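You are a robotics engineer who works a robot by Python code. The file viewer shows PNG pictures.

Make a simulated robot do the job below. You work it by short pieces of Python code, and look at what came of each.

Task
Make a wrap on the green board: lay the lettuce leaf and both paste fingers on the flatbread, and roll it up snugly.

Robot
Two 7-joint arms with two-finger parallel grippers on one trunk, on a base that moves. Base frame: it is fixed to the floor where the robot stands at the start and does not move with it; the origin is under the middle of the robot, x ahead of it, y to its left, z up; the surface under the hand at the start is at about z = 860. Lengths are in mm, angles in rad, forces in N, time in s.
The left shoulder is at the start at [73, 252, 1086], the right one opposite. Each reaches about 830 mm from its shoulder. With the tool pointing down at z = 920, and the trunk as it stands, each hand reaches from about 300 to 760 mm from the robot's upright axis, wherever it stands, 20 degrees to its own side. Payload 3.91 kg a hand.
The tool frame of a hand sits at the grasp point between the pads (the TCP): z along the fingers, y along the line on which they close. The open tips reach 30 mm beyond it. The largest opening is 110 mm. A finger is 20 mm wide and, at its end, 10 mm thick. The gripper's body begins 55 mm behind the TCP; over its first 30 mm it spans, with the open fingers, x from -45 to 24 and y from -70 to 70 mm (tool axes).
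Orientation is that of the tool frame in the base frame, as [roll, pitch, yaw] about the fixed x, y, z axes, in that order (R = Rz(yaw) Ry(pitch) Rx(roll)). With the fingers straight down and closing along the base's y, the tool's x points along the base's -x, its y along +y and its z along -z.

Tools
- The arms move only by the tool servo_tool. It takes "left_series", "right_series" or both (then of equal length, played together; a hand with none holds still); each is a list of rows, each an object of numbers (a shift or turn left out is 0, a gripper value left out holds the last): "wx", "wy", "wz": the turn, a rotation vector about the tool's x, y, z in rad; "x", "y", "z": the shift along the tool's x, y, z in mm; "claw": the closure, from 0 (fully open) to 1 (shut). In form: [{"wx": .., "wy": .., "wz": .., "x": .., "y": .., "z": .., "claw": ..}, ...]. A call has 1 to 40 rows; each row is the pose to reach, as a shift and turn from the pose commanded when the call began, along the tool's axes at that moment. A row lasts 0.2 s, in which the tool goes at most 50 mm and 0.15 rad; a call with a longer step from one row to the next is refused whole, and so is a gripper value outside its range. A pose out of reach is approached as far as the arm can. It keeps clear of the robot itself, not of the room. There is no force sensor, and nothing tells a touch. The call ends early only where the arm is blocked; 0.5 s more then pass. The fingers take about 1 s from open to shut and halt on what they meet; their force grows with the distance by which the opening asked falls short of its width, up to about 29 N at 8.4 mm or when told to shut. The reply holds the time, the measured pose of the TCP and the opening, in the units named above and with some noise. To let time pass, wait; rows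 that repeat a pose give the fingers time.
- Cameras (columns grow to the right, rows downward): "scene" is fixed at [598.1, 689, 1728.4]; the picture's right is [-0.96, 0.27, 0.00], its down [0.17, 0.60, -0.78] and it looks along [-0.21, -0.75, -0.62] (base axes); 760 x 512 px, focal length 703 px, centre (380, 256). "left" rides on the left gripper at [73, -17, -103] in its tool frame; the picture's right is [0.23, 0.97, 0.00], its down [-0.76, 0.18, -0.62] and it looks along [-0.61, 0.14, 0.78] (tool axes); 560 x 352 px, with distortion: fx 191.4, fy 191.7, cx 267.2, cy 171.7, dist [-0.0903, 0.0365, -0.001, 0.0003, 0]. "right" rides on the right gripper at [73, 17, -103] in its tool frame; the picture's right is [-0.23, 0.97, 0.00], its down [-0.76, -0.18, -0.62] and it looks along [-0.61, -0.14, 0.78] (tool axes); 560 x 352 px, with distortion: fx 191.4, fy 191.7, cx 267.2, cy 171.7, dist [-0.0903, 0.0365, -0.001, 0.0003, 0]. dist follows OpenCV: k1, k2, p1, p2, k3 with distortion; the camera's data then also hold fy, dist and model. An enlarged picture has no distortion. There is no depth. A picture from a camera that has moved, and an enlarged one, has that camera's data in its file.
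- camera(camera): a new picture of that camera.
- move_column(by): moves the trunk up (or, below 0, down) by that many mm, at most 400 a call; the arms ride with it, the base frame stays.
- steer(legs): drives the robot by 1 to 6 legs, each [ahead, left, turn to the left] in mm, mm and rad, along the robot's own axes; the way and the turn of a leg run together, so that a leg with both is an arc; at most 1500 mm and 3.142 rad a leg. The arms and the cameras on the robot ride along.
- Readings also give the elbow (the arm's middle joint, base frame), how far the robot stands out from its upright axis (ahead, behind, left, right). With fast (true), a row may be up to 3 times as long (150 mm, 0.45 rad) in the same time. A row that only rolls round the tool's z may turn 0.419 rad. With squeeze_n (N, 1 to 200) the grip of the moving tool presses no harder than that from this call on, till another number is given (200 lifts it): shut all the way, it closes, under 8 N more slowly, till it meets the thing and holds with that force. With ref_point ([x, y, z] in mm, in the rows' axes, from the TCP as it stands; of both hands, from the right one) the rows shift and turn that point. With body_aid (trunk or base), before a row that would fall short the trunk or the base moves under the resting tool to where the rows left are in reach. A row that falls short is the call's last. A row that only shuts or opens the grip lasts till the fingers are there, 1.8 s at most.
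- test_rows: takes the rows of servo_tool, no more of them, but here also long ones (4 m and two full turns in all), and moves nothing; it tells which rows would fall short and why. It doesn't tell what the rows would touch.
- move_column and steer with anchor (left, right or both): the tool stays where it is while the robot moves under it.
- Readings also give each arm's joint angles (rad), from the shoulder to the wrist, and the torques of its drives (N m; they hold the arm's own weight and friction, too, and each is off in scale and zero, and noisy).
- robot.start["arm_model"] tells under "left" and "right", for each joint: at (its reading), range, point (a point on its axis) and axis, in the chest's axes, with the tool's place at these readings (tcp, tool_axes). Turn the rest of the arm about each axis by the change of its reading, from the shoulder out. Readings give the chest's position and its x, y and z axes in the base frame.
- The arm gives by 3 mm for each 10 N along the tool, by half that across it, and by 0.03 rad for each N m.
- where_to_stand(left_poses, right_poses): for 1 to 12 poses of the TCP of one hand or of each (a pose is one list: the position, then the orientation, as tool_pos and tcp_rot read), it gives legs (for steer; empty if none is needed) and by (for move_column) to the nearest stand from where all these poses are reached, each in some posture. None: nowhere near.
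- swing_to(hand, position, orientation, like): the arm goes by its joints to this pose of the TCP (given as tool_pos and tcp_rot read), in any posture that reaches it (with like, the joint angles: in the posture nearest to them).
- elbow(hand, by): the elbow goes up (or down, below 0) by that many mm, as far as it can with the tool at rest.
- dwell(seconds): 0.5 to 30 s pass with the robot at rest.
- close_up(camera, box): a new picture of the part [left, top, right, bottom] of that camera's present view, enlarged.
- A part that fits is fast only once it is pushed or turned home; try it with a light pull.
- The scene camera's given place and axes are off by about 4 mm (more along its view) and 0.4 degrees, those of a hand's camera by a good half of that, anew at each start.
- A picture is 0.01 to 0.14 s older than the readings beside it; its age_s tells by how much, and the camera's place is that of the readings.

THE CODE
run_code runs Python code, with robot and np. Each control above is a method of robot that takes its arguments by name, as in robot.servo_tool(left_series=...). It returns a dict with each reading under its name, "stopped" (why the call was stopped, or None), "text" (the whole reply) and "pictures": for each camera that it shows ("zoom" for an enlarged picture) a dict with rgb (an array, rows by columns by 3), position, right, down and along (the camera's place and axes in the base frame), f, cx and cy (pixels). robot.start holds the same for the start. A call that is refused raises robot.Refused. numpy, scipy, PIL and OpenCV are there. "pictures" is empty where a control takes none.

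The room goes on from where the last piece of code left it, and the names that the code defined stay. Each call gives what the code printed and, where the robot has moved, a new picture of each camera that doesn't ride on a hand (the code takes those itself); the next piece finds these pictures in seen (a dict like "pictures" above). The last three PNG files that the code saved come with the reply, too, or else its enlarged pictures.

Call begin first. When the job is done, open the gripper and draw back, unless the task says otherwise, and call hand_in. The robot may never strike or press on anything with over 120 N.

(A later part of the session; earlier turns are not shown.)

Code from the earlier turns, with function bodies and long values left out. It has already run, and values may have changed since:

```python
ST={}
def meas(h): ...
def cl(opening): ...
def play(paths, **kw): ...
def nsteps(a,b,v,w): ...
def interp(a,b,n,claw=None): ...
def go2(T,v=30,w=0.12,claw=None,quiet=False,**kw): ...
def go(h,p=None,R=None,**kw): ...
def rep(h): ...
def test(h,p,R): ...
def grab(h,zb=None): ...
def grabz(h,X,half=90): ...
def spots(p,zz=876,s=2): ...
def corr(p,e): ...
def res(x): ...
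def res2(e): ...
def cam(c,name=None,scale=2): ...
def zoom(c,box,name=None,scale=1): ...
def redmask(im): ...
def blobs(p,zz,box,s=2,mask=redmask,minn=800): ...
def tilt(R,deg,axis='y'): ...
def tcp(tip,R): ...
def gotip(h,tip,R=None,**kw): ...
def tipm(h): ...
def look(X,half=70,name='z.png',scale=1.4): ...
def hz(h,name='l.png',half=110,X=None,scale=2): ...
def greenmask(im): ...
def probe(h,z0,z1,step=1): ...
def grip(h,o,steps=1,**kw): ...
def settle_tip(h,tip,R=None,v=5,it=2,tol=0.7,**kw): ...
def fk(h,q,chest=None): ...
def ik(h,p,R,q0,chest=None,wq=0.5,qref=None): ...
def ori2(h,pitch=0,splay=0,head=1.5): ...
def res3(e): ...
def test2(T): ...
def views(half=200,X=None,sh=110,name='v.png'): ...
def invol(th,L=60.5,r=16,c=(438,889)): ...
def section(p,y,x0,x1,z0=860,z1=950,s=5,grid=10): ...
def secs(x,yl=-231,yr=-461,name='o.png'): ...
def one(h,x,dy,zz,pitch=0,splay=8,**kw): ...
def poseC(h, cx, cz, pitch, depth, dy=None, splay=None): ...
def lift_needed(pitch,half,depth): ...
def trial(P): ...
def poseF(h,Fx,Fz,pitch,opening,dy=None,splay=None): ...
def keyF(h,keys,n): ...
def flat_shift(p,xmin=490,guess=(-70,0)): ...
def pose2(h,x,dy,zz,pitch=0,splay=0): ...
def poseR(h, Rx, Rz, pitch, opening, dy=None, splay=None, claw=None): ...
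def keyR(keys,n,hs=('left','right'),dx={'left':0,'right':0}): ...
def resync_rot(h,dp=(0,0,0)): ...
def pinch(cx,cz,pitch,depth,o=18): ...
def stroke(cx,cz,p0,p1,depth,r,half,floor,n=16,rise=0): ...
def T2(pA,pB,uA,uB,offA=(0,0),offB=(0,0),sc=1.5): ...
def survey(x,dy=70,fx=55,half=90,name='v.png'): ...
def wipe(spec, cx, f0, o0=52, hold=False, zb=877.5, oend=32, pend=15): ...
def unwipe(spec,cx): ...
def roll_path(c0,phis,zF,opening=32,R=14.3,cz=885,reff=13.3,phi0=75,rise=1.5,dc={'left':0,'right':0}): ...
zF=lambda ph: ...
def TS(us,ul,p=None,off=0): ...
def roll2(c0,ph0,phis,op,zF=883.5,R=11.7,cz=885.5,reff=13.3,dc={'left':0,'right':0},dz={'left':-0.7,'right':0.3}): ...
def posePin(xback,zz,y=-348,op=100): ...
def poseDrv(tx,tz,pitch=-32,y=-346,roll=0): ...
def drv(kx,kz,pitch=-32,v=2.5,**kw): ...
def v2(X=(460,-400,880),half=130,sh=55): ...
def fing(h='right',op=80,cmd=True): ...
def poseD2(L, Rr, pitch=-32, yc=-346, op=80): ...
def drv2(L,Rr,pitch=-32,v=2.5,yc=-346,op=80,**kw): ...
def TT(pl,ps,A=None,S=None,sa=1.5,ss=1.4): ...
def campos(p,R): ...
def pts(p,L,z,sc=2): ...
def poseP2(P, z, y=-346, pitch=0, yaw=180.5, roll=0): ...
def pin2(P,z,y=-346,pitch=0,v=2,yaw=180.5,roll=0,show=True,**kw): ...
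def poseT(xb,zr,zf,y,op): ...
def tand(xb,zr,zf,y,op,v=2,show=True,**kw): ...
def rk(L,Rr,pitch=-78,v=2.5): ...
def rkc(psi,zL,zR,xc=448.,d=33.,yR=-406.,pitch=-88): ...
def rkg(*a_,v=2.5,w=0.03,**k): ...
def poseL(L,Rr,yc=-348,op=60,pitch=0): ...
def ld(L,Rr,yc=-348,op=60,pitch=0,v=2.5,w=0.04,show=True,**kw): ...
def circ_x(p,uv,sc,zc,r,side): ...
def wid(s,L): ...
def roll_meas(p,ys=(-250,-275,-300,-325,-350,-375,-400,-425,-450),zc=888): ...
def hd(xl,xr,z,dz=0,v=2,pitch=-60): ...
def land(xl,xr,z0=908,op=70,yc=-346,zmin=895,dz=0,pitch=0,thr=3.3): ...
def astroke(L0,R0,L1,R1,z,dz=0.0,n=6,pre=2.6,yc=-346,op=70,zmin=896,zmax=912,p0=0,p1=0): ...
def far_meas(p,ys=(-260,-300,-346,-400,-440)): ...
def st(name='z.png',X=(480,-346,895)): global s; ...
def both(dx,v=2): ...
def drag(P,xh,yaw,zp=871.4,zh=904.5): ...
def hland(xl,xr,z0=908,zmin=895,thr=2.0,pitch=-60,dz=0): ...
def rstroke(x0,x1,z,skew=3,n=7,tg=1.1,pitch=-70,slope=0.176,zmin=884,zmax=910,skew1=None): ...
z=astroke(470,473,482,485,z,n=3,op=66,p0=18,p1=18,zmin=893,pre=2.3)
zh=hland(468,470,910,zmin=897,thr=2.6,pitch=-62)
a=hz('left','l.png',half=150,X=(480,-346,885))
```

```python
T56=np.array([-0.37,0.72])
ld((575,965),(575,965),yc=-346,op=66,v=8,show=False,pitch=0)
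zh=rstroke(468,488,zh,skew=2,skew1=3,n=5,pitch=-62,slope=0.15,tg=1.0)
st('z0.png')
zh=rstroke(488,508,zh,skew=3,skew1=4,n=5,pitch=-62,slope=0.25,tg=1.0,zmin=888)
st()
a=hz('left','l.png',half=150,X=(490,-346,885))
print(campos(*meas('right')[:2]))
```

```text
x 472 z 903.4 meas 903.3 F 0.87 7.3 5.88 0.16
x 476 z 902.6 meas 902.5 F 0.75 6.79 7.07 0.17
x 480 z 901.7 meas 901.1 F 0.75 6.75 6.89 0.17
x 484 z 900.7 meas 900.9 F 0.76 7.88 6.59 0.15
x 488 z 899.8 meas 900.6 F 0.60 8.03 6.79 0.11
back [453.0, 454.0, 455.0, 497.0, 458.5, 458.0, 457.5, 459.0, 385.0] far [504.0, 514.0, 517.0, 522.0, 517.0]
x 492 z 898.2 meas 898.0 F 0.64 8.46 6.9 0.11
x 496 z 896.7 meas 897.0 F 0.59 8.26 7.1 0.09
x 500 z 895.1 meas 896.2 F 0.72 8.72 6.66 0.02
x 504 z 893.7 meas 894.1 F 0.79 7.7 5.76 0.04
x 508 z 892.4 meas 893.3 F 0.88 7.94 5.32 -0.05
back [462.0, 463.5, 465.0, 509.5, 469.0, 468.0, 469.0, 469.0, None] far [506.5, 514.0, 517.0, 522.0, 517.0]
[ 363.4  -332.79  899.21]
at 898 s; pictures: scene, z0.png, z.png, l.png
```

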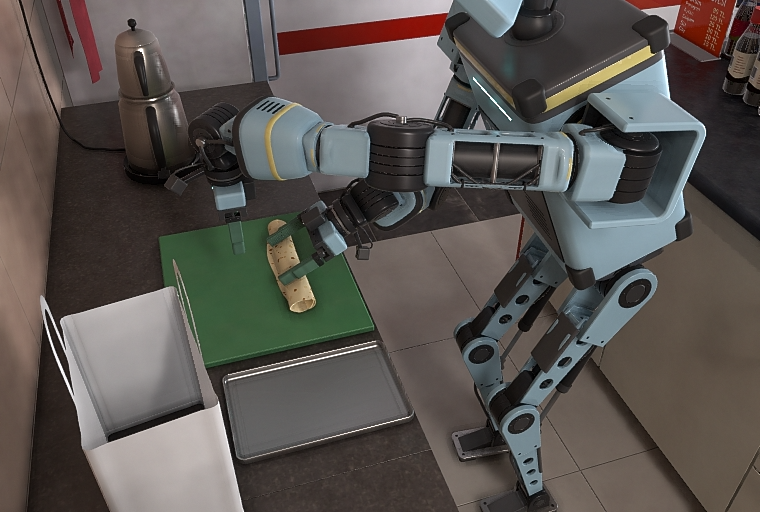

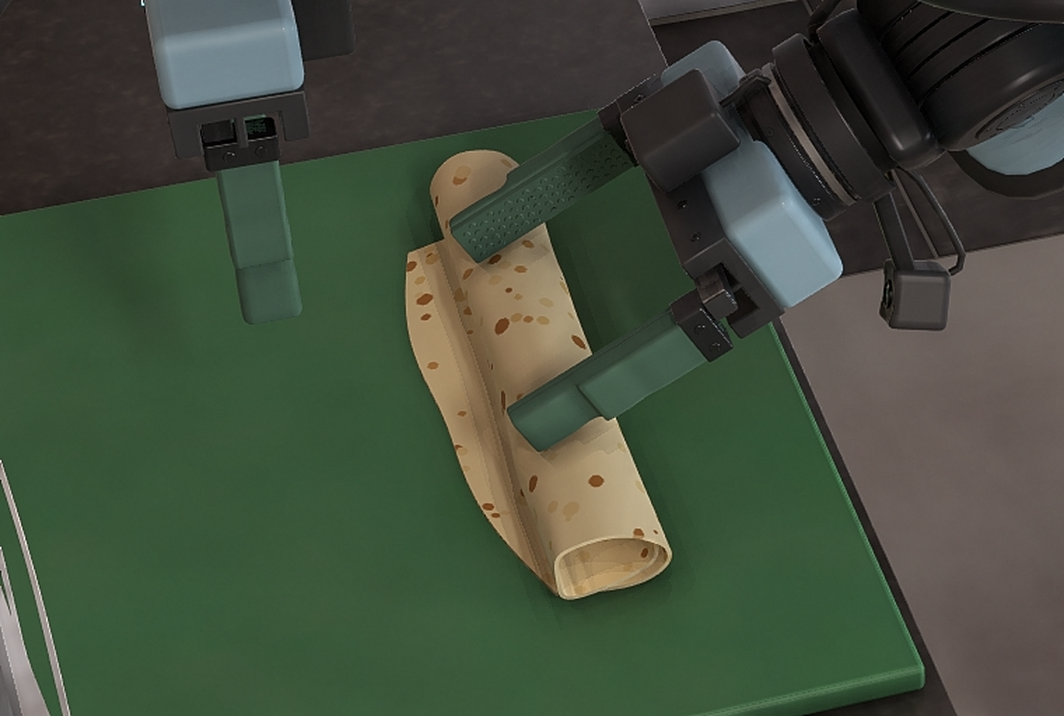

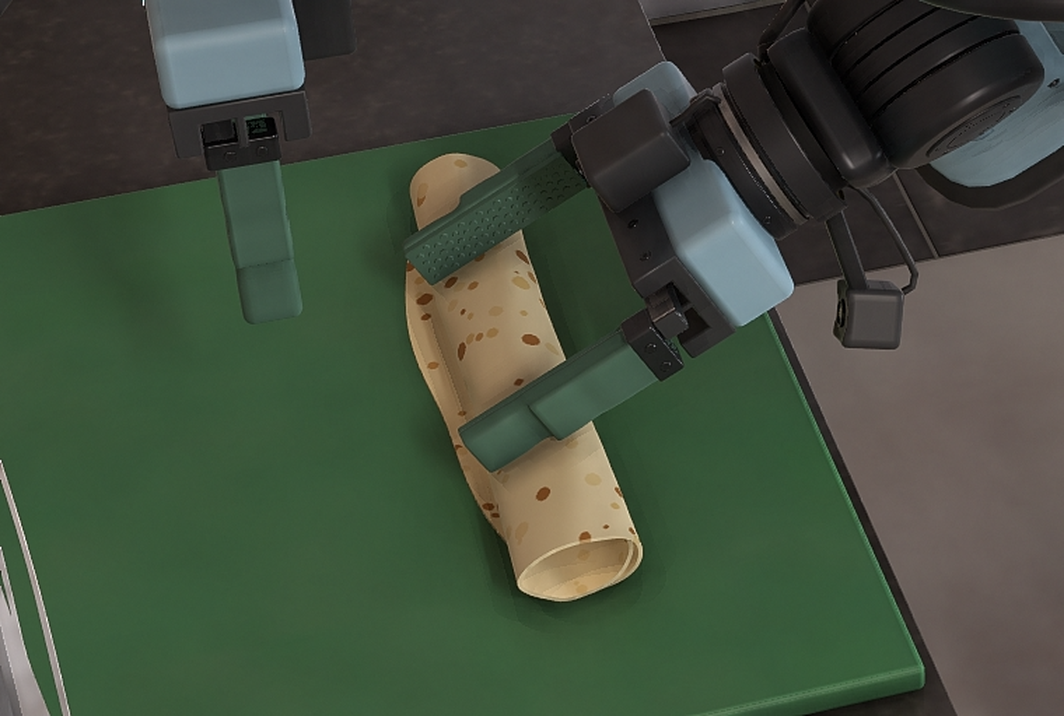

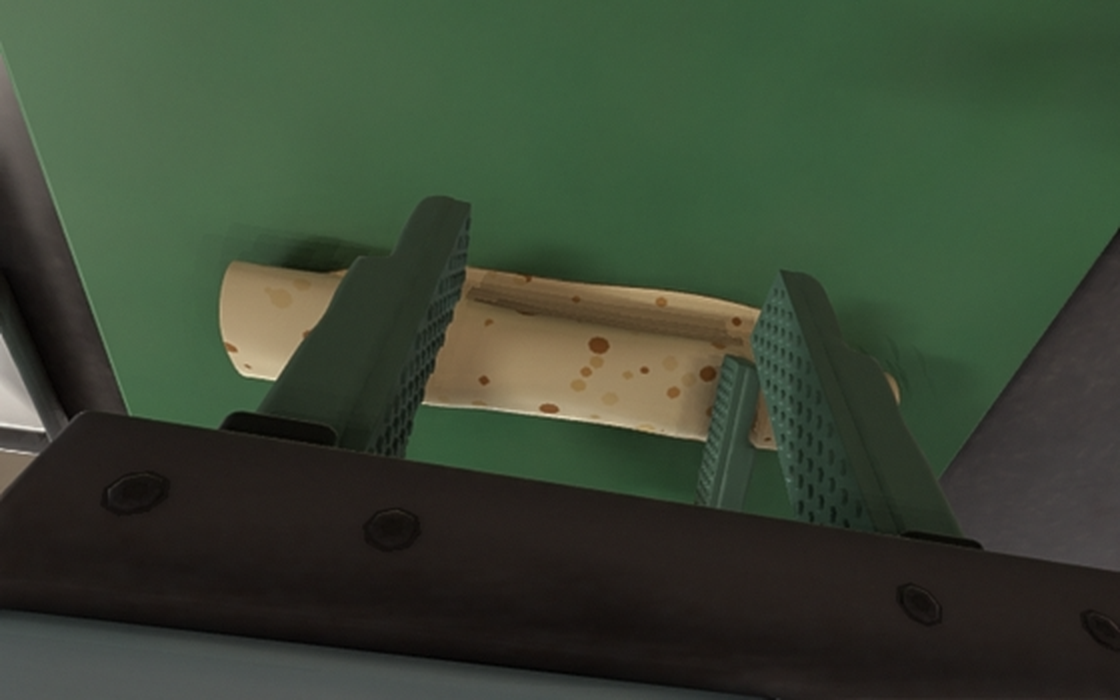

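```python
zh=rstroke(508,520,zh-0.3,skew=4,skew1=4,n=3,pitch=-61,slope=0.25,tg=1.0,zmin=887)
st('z0.png')
zh=rstroke(520,532,zh-0.3,skew=4,skew1=4,n=3,pitch=-60,slope=0.25,tg=1.0,zmin=885)
st()
b=hz('right','r.png',half=200,X=(490,-346,885))
print(campos(*meas('right')[:2]))
```

```text
x 512 z 890.9 meas 890.9 F 0.97 8.1 5.02 -0.09
x 516 z 889.9 meas 891.6 F 0.98 8.05 5.16 -0.1
x 520 z 888.8 meas 890.5 F 1.24 7.53 4.78 -0.13
back [469.0, 471.0, 472.0, 385.0, 478.5, 474.5, 475.0, 475.0, None] far [513.0, 514.0, 517.0, 522.0, 493.0]
x 524 z 887.9 meas 890.6 F 1.09 8.25 4.81 -0.15
x 528 z 887.0 meas 888.1 F 1.23 7.7 4.86 -0.13
x 532 z 886.3 meas 886.7 F 1.10 8.52 5.33 -0.12
back [476.0, 479.0, 480.0, None, 486.5, 480.5, 481.0, 481.0, None] far [518.5, 518.5, 519.0, 521.5, 500.0]
[ 388.45 -332.56  897.36]
at 902 s; pictures: scene, z0.png, z.png, r.png
```

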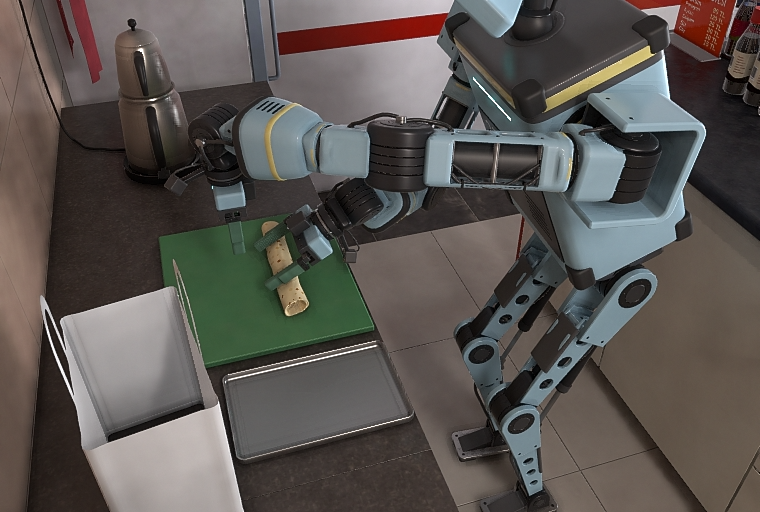

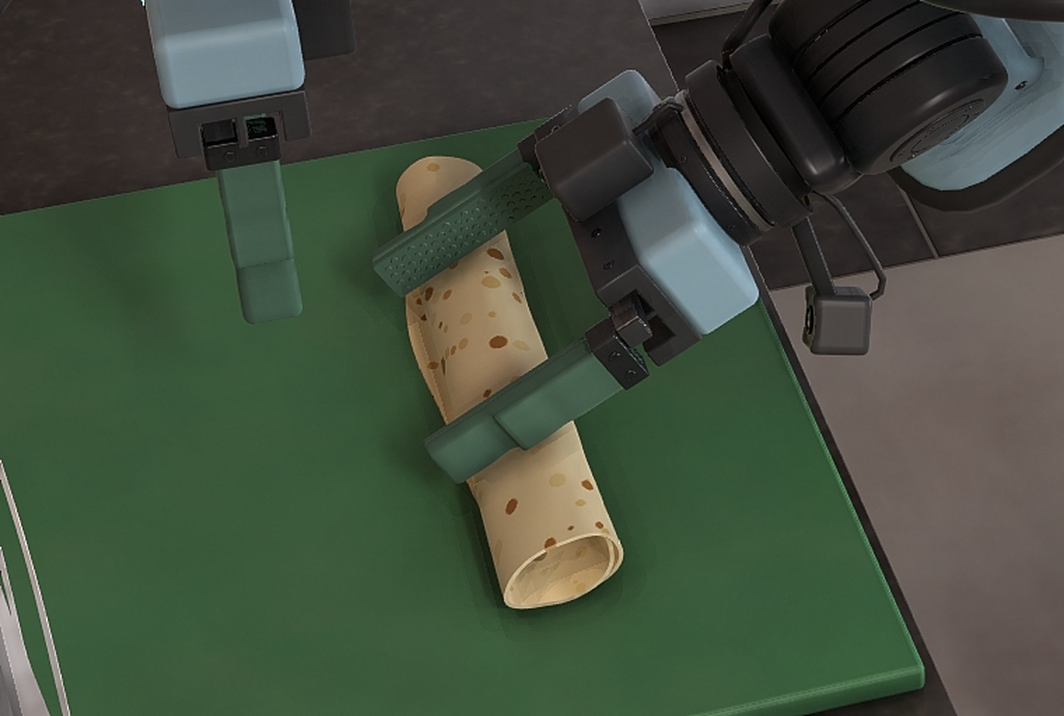

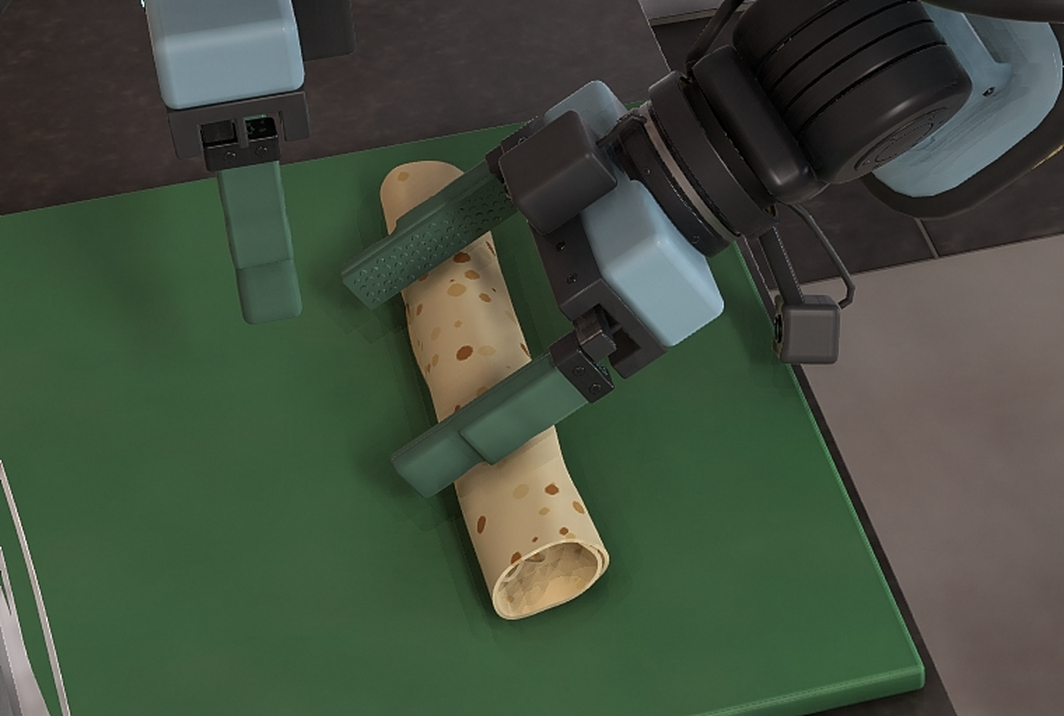

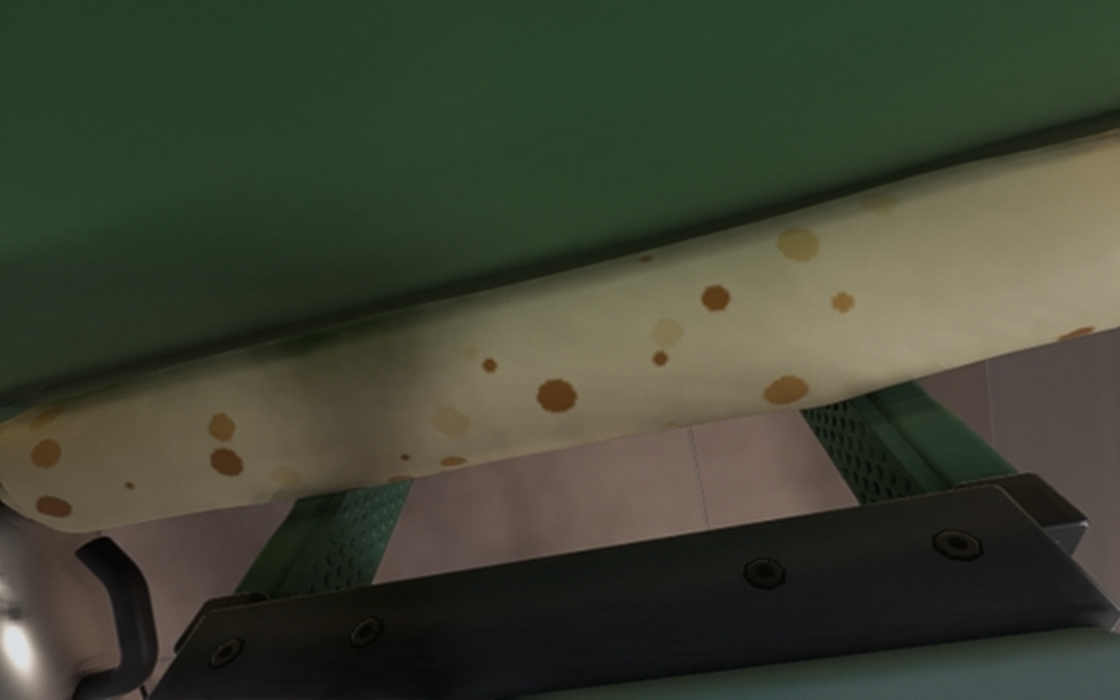

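```python
zh=rstroke(532,544,zh,skew=4,skew1=5,n=3,pitch=-60,slope=0.25,tg=1.0,zmin=882.5)
st()
print(campos(*meas('right')[:2]))
for x,pt in [(508,16),(525,16),(540,12),(540,16)]:
    print(x,pt,test2({'left':poseL((x,903),(x,903),-346,66,pt)}))
a=hz('left','l.png',half=150,X=(500,-346,885))
```

```text
x 536 z 885.5 meas 885.8 F 1.09 8.65 5.61 -0.05
x 540 z 884.6 meas 885.4 F 1.15 8.39 5.1 -0.03
x 544 z 883.8 meas 884.9 F 0.83 9.3 5.75 0.05
back [481.0, 483.0, 486.0, None, 493.5, 486.0, 486.0, 486.5, None] far [524.5, 524.5, 640.0, 525.0, 510.5]
[ 401.08 -334.17  895.63]
508 16 every row is in reach
525 16 every row is in reach
540 12 every row is in reach
540 16 left hand would fall short: row 1 (row 1: the arm would meet the robot's body; short by 14.0 mm and 0.052 rad; the last pose is in reach with the trunk moved by -50.0 mm; with body_aid the robot looks for a place from which the rows are in reach)
at 905 s; pictures: scene, z.png, l.png
```

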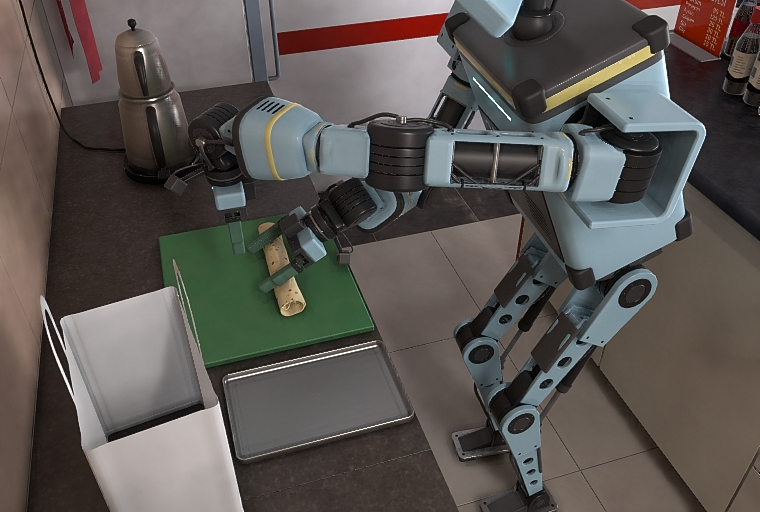

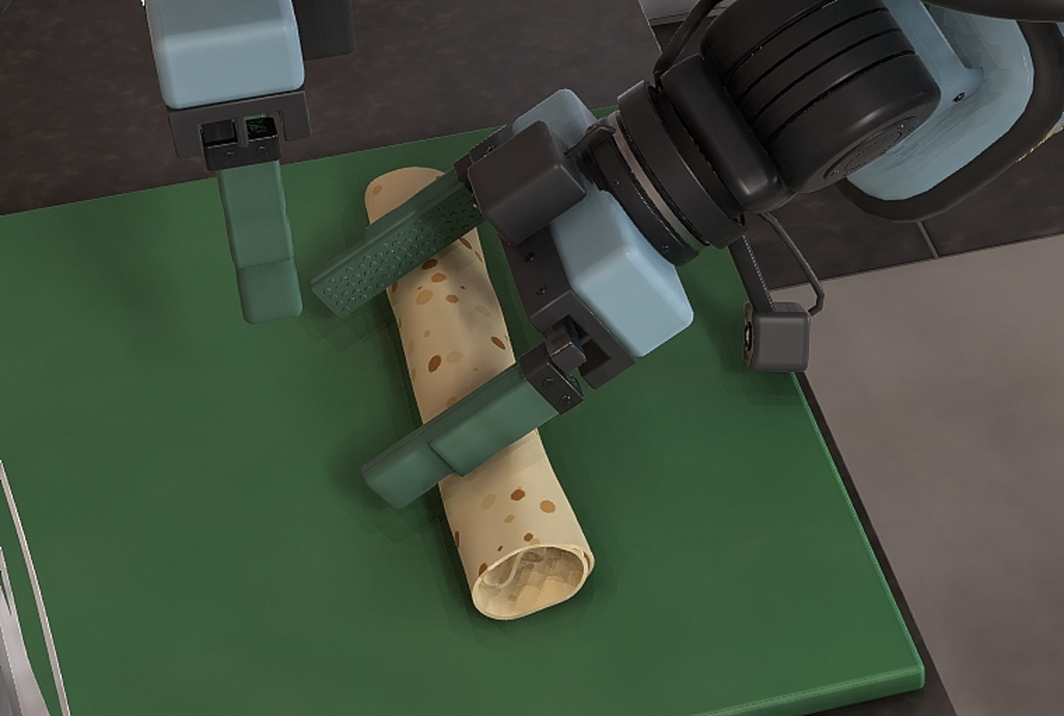

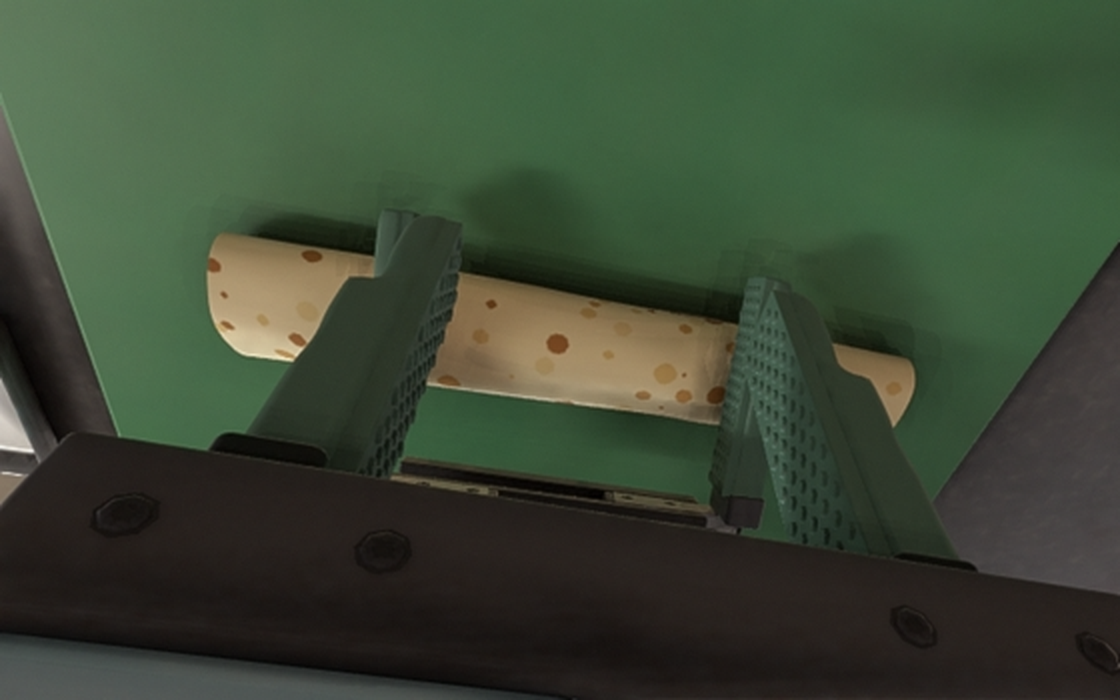

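```python
ld((545,945),(545,945),yc=-346,op=66,v=8,show=False,pitch=8)
ld((520,925),(521,925),yc=-346,op=66,v=5,show=False,pitch=15)
ld((507,919),(508,919),yc=-346,op=66,v=4,show=False,pitch=16)
st('z0.png')
z=land(505,506,z0=913,op=66,pitch=16,zmin=898,thr=2.6)
st()
a=hz('left','l.png',half=150,X=(500,-346,885))
```

```text
back [481.0, 483.5, 486.0, None, 517.0, 486.5, 486.5, 487.0, None] far [524.5, 524.5, 525.0, 525.5, 493.0]
land z 911.5 meas 912.0 dT 0.3
land z 910.0 meas 910.2 dT 0.1
land z 908.5 meas 908.4 dT 0.2
land z 907.0 meas 907.7 dT 1.3
land z 905.5 meas 906.6 dT 1.1
land z 904.0 meas 906.5 dT 3.2
back [481.0, 483.0, 486.0, None, 518.0, 486.5, 486.5, 487.0, None] far [524.5, 524.5, 526.0, 525.5, 491.5]
at 913 s; pictures: scene, z0.png, z.png, l.png
```

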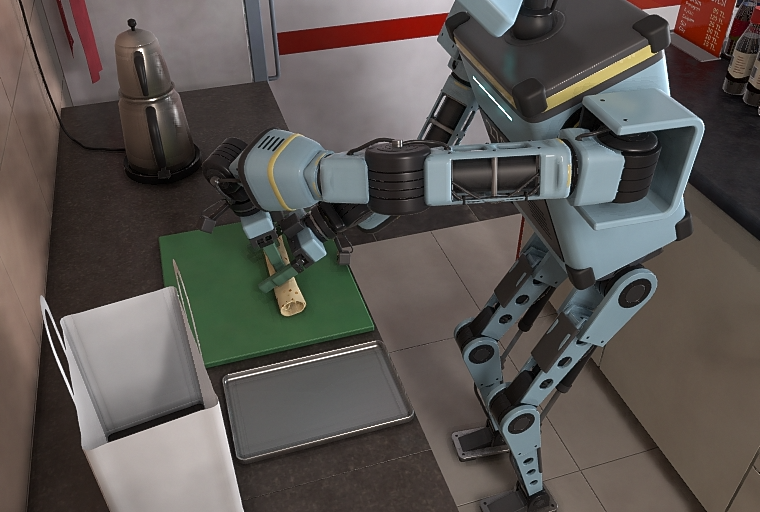

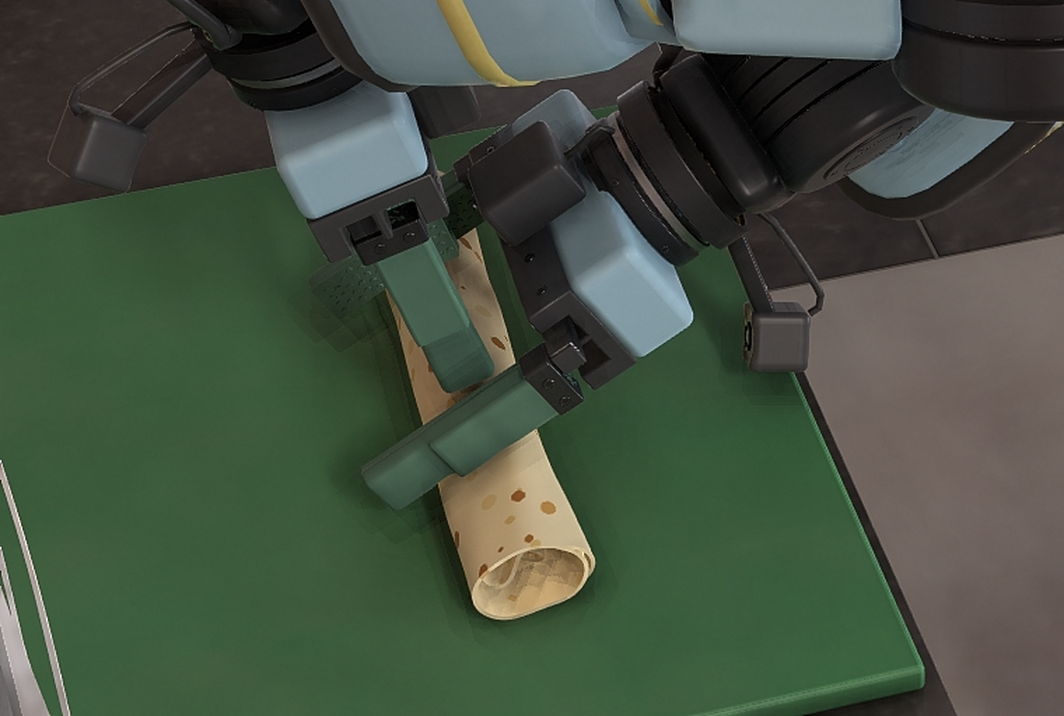

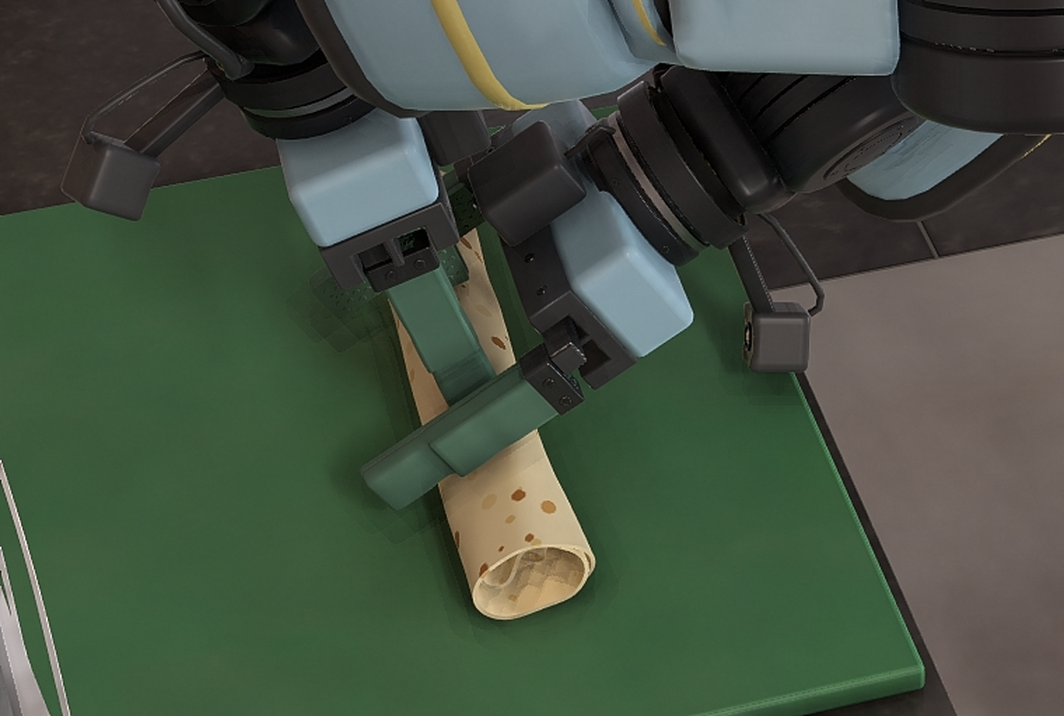

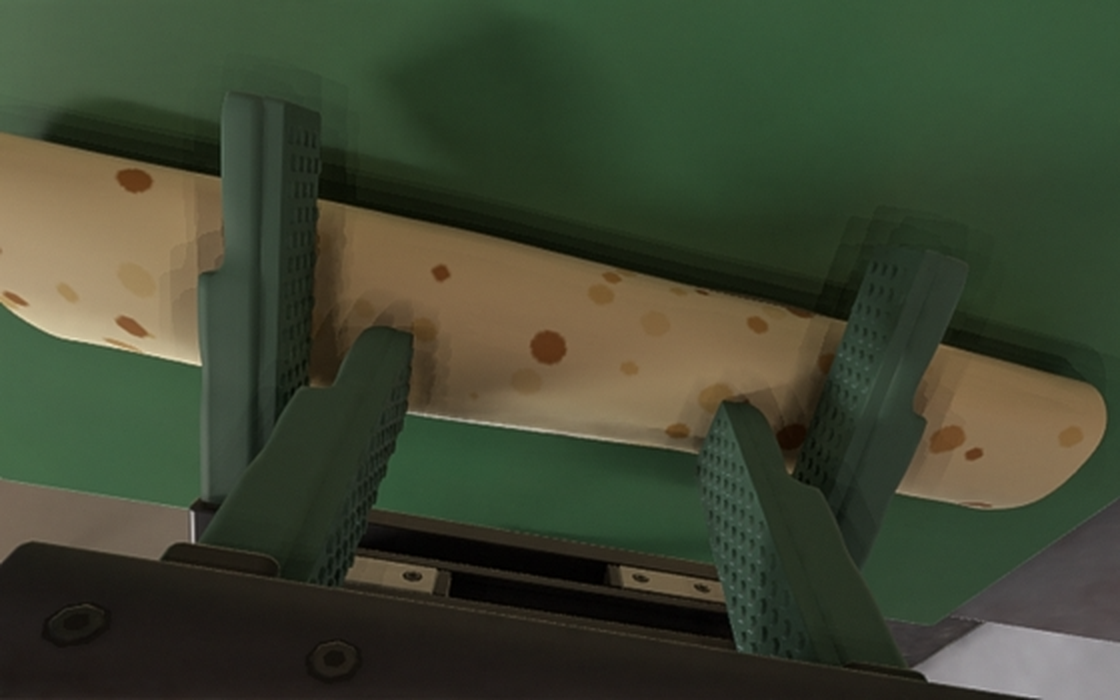

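```python
hd(544,549,889,v=2,pitch=-60); hd(505,508,912,v=4,pitch=-60); hd(465,465,922,v=6,pitch=-60); hd(425,425,900,v=6,pitch=-62)
st()
b=hz('right','r.png',half=200,X=(490,-346,885))
a=hz('left','l.png',half=170,X=(505,-346,885))
print(ST['left_joint torques'],tipm('left'))
```

```text
back [482.0, 484.0, 486.0, 486.5, 487.0, 486.5, 486.5, 487.0, 486.5] far [522.5, 524.5, 526.0, 526.0, 491.5]
[19.32, -0.77, 4.58, -1.39, -0.08, -0.03, 0.11] [ 506.14 -347.05  906.26]
at 921 s; pictures: scene, z.png, r.png, l.png
```

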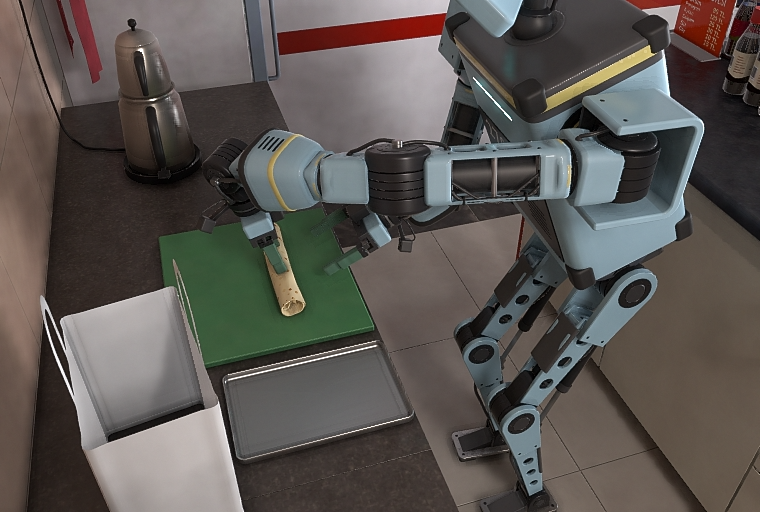

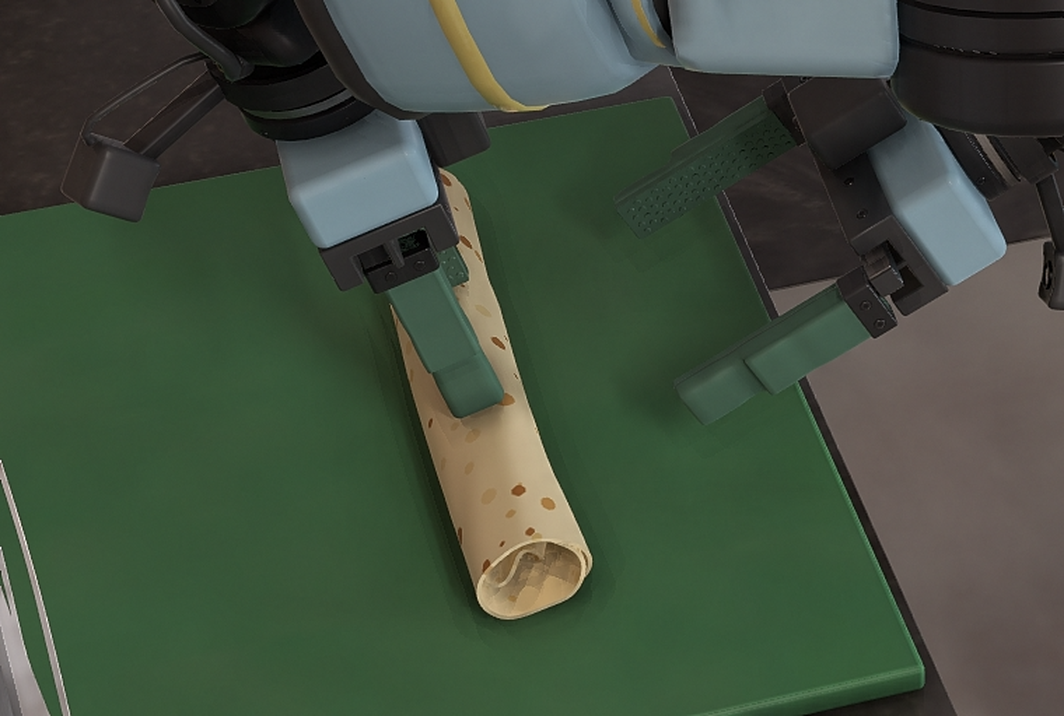

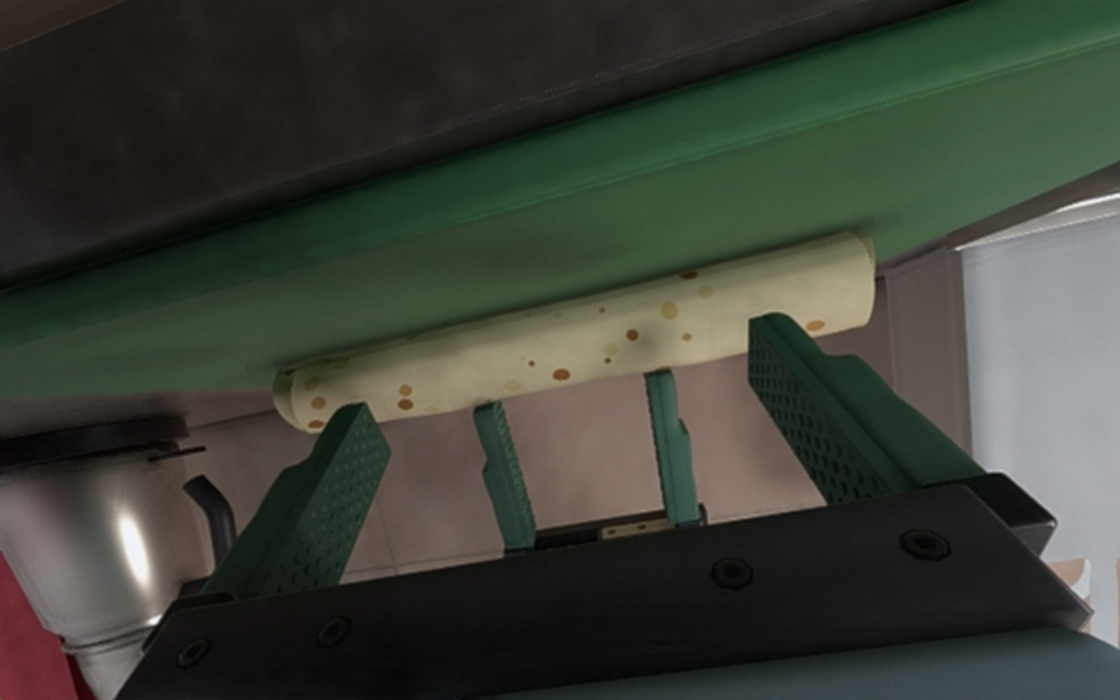

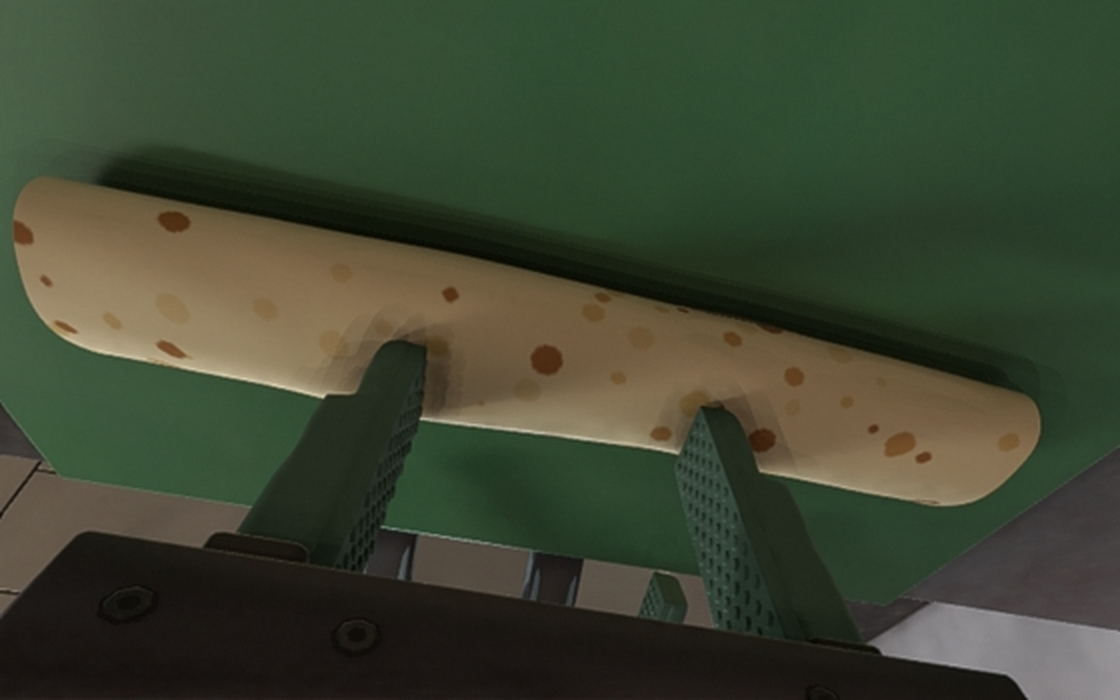

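```python
z=astroke(505,506,515,517,z,n=3,op=66,p0=16,p1=12,zmin=897,pre=2.3); st('z0.png')
for dz in (1.5,3,4.5,6.5):
    ld((515,z+dz),(517,z+dz),yc=-346,op=66,v=1,show=False,pitch=12)
    robot.dwell(seconds=0.5)
    st(); print(dz,tipm('left').round(1),ST['left_joint torques'])
b=hz('right','r.png',half=120,X=(490,-346,885))
```

```text
(508, 510) z cmd 904.0 meas 906.5 19.4 4.38 [-0.25, 0.07]
(512, 513) z cmd 904.1 meas 907.4 19.82 5.34 [-0.05, 0.05]
(515, 517) z cmd 904.7 meas 906.1 19.79 5.1 [-0.23, -0.06]
back [486.5, 488.5, 490.5, 491.5, 492.0, 491.5, 491.5, 493.0, 493.0] far [528.0, 529.0, 530.5, 504.5, 502.5]
back [486.5, 488.5, 490.5, 492.0, 492.0, 491.5, 491.5, 493.0, 493.5] far [528.0, 529.0, 530.5, 505.0, 503.5]
1.5 [ 517.8 -345.5  906. ] [20.19, -0.24, 5.0, -2.16, -0.15, -0.21, 0.13]
back [486.5, 488.5, 490.5, 491.5, 491.0, 490.5, 492.0, 493.0, 492.5] far [528.0, 529.0, 530.0, 504.5, 502.5]
3 [ 517.3 -345.5  906.4] [20.98, 0.41, 5.37, -1.8, -0.05, -0.11, 0.13]
back [478.5, 480.5, 481.5, 481.0, 483.0, 482.0, 483.5, 483.0, 483.0] far [518.5, 519.5, 521.0, 505.0, 503.5]
4.5 [ 517.8 -345.5  908.7] [20.92, -0.61, 6.47, -1.84, 0.09, -0.32, 0.01]
back [478.5, 480.5, 481.5, 481.0, 483.0, 482.0, 483.5, 483.0, 483.0] far [518.5, 519.5, 521.0, 504.5, 503.5]
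6.5 [ 517.2 -346.8  911.1] [20.9, 0.5, 6.37, -1.84, 0.05, -0.37, 0.07]
at 927 s; pictures: scene, z0.png, z.png, r.png
```

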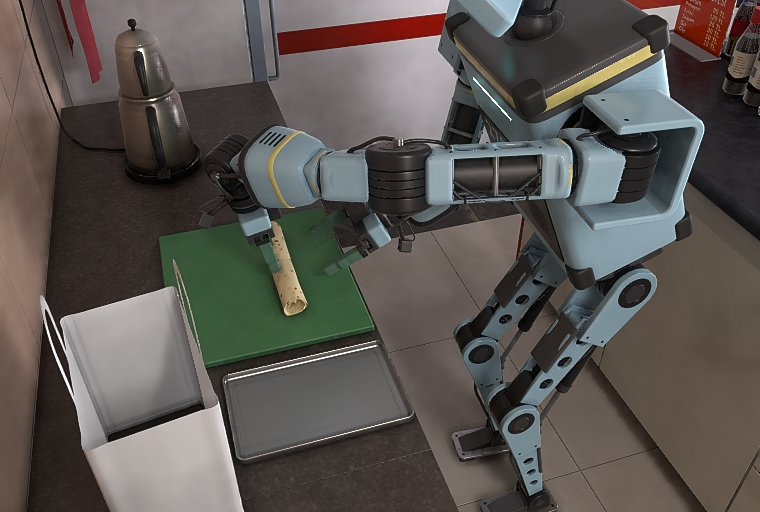

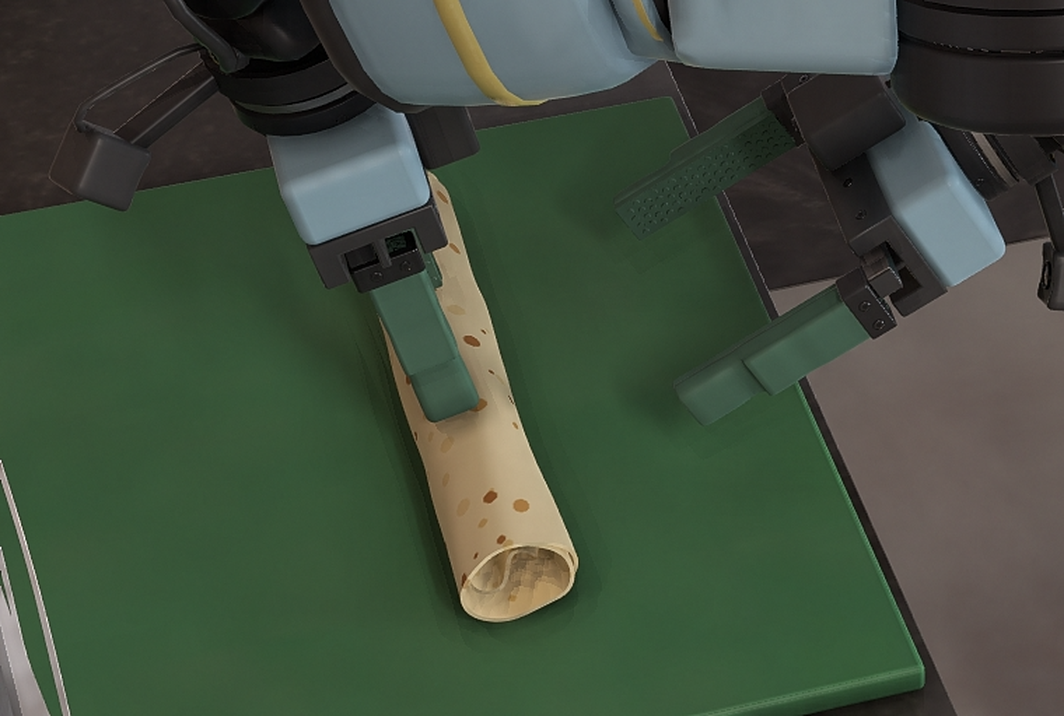

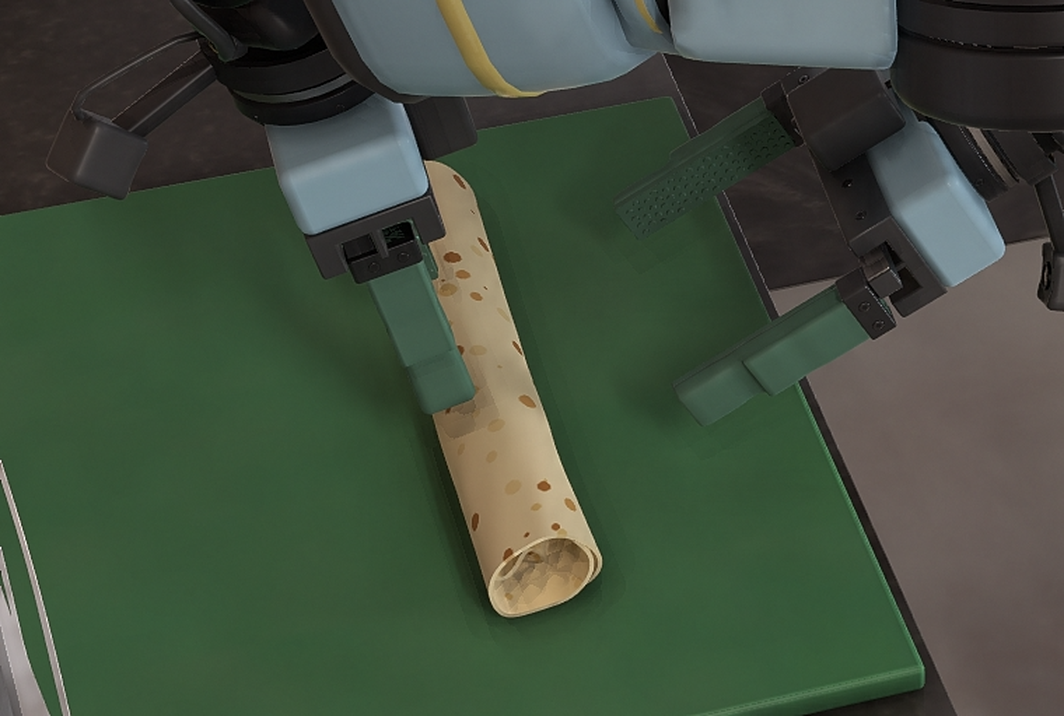

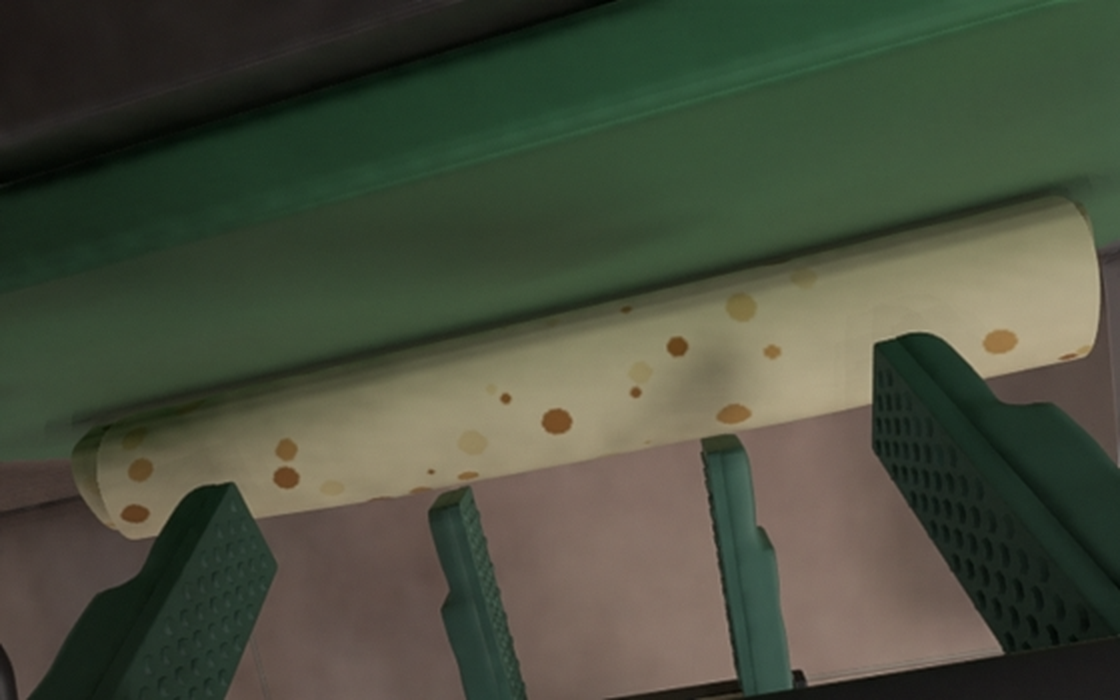

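```python
ld((525,930),(525,930),yc=-346,op=66,v=5,show=False,pitch=8)
print(test2({'left':poseL((580,900),(580,900),-346,110,0)}))
ld((575,930),(575,930),yc=-346,op=110,v=8,show=False,pitch=0,claw=0)
ld((575,892),(575,892),yc=-346,op=110,v=6,show=False,pitch=0)
s=look((500,-346,890),half=70); print(roll_meas(s),far_meas(s))
a=hz('left','l.png',half=160,X=(510,-346,885))
```

```text
every row is in reach
{-250: 478.5, -275: 480.0, -300: 481.5, -325: 481.5, -350: 482.0, -375: 483.0, -400: 482.5, -425: 482.5, -450: 483.0} [518.5, 519.5, 521.0, 522.0, 522.5]
at 932 s; pictures: scene, z.png, l.png
```

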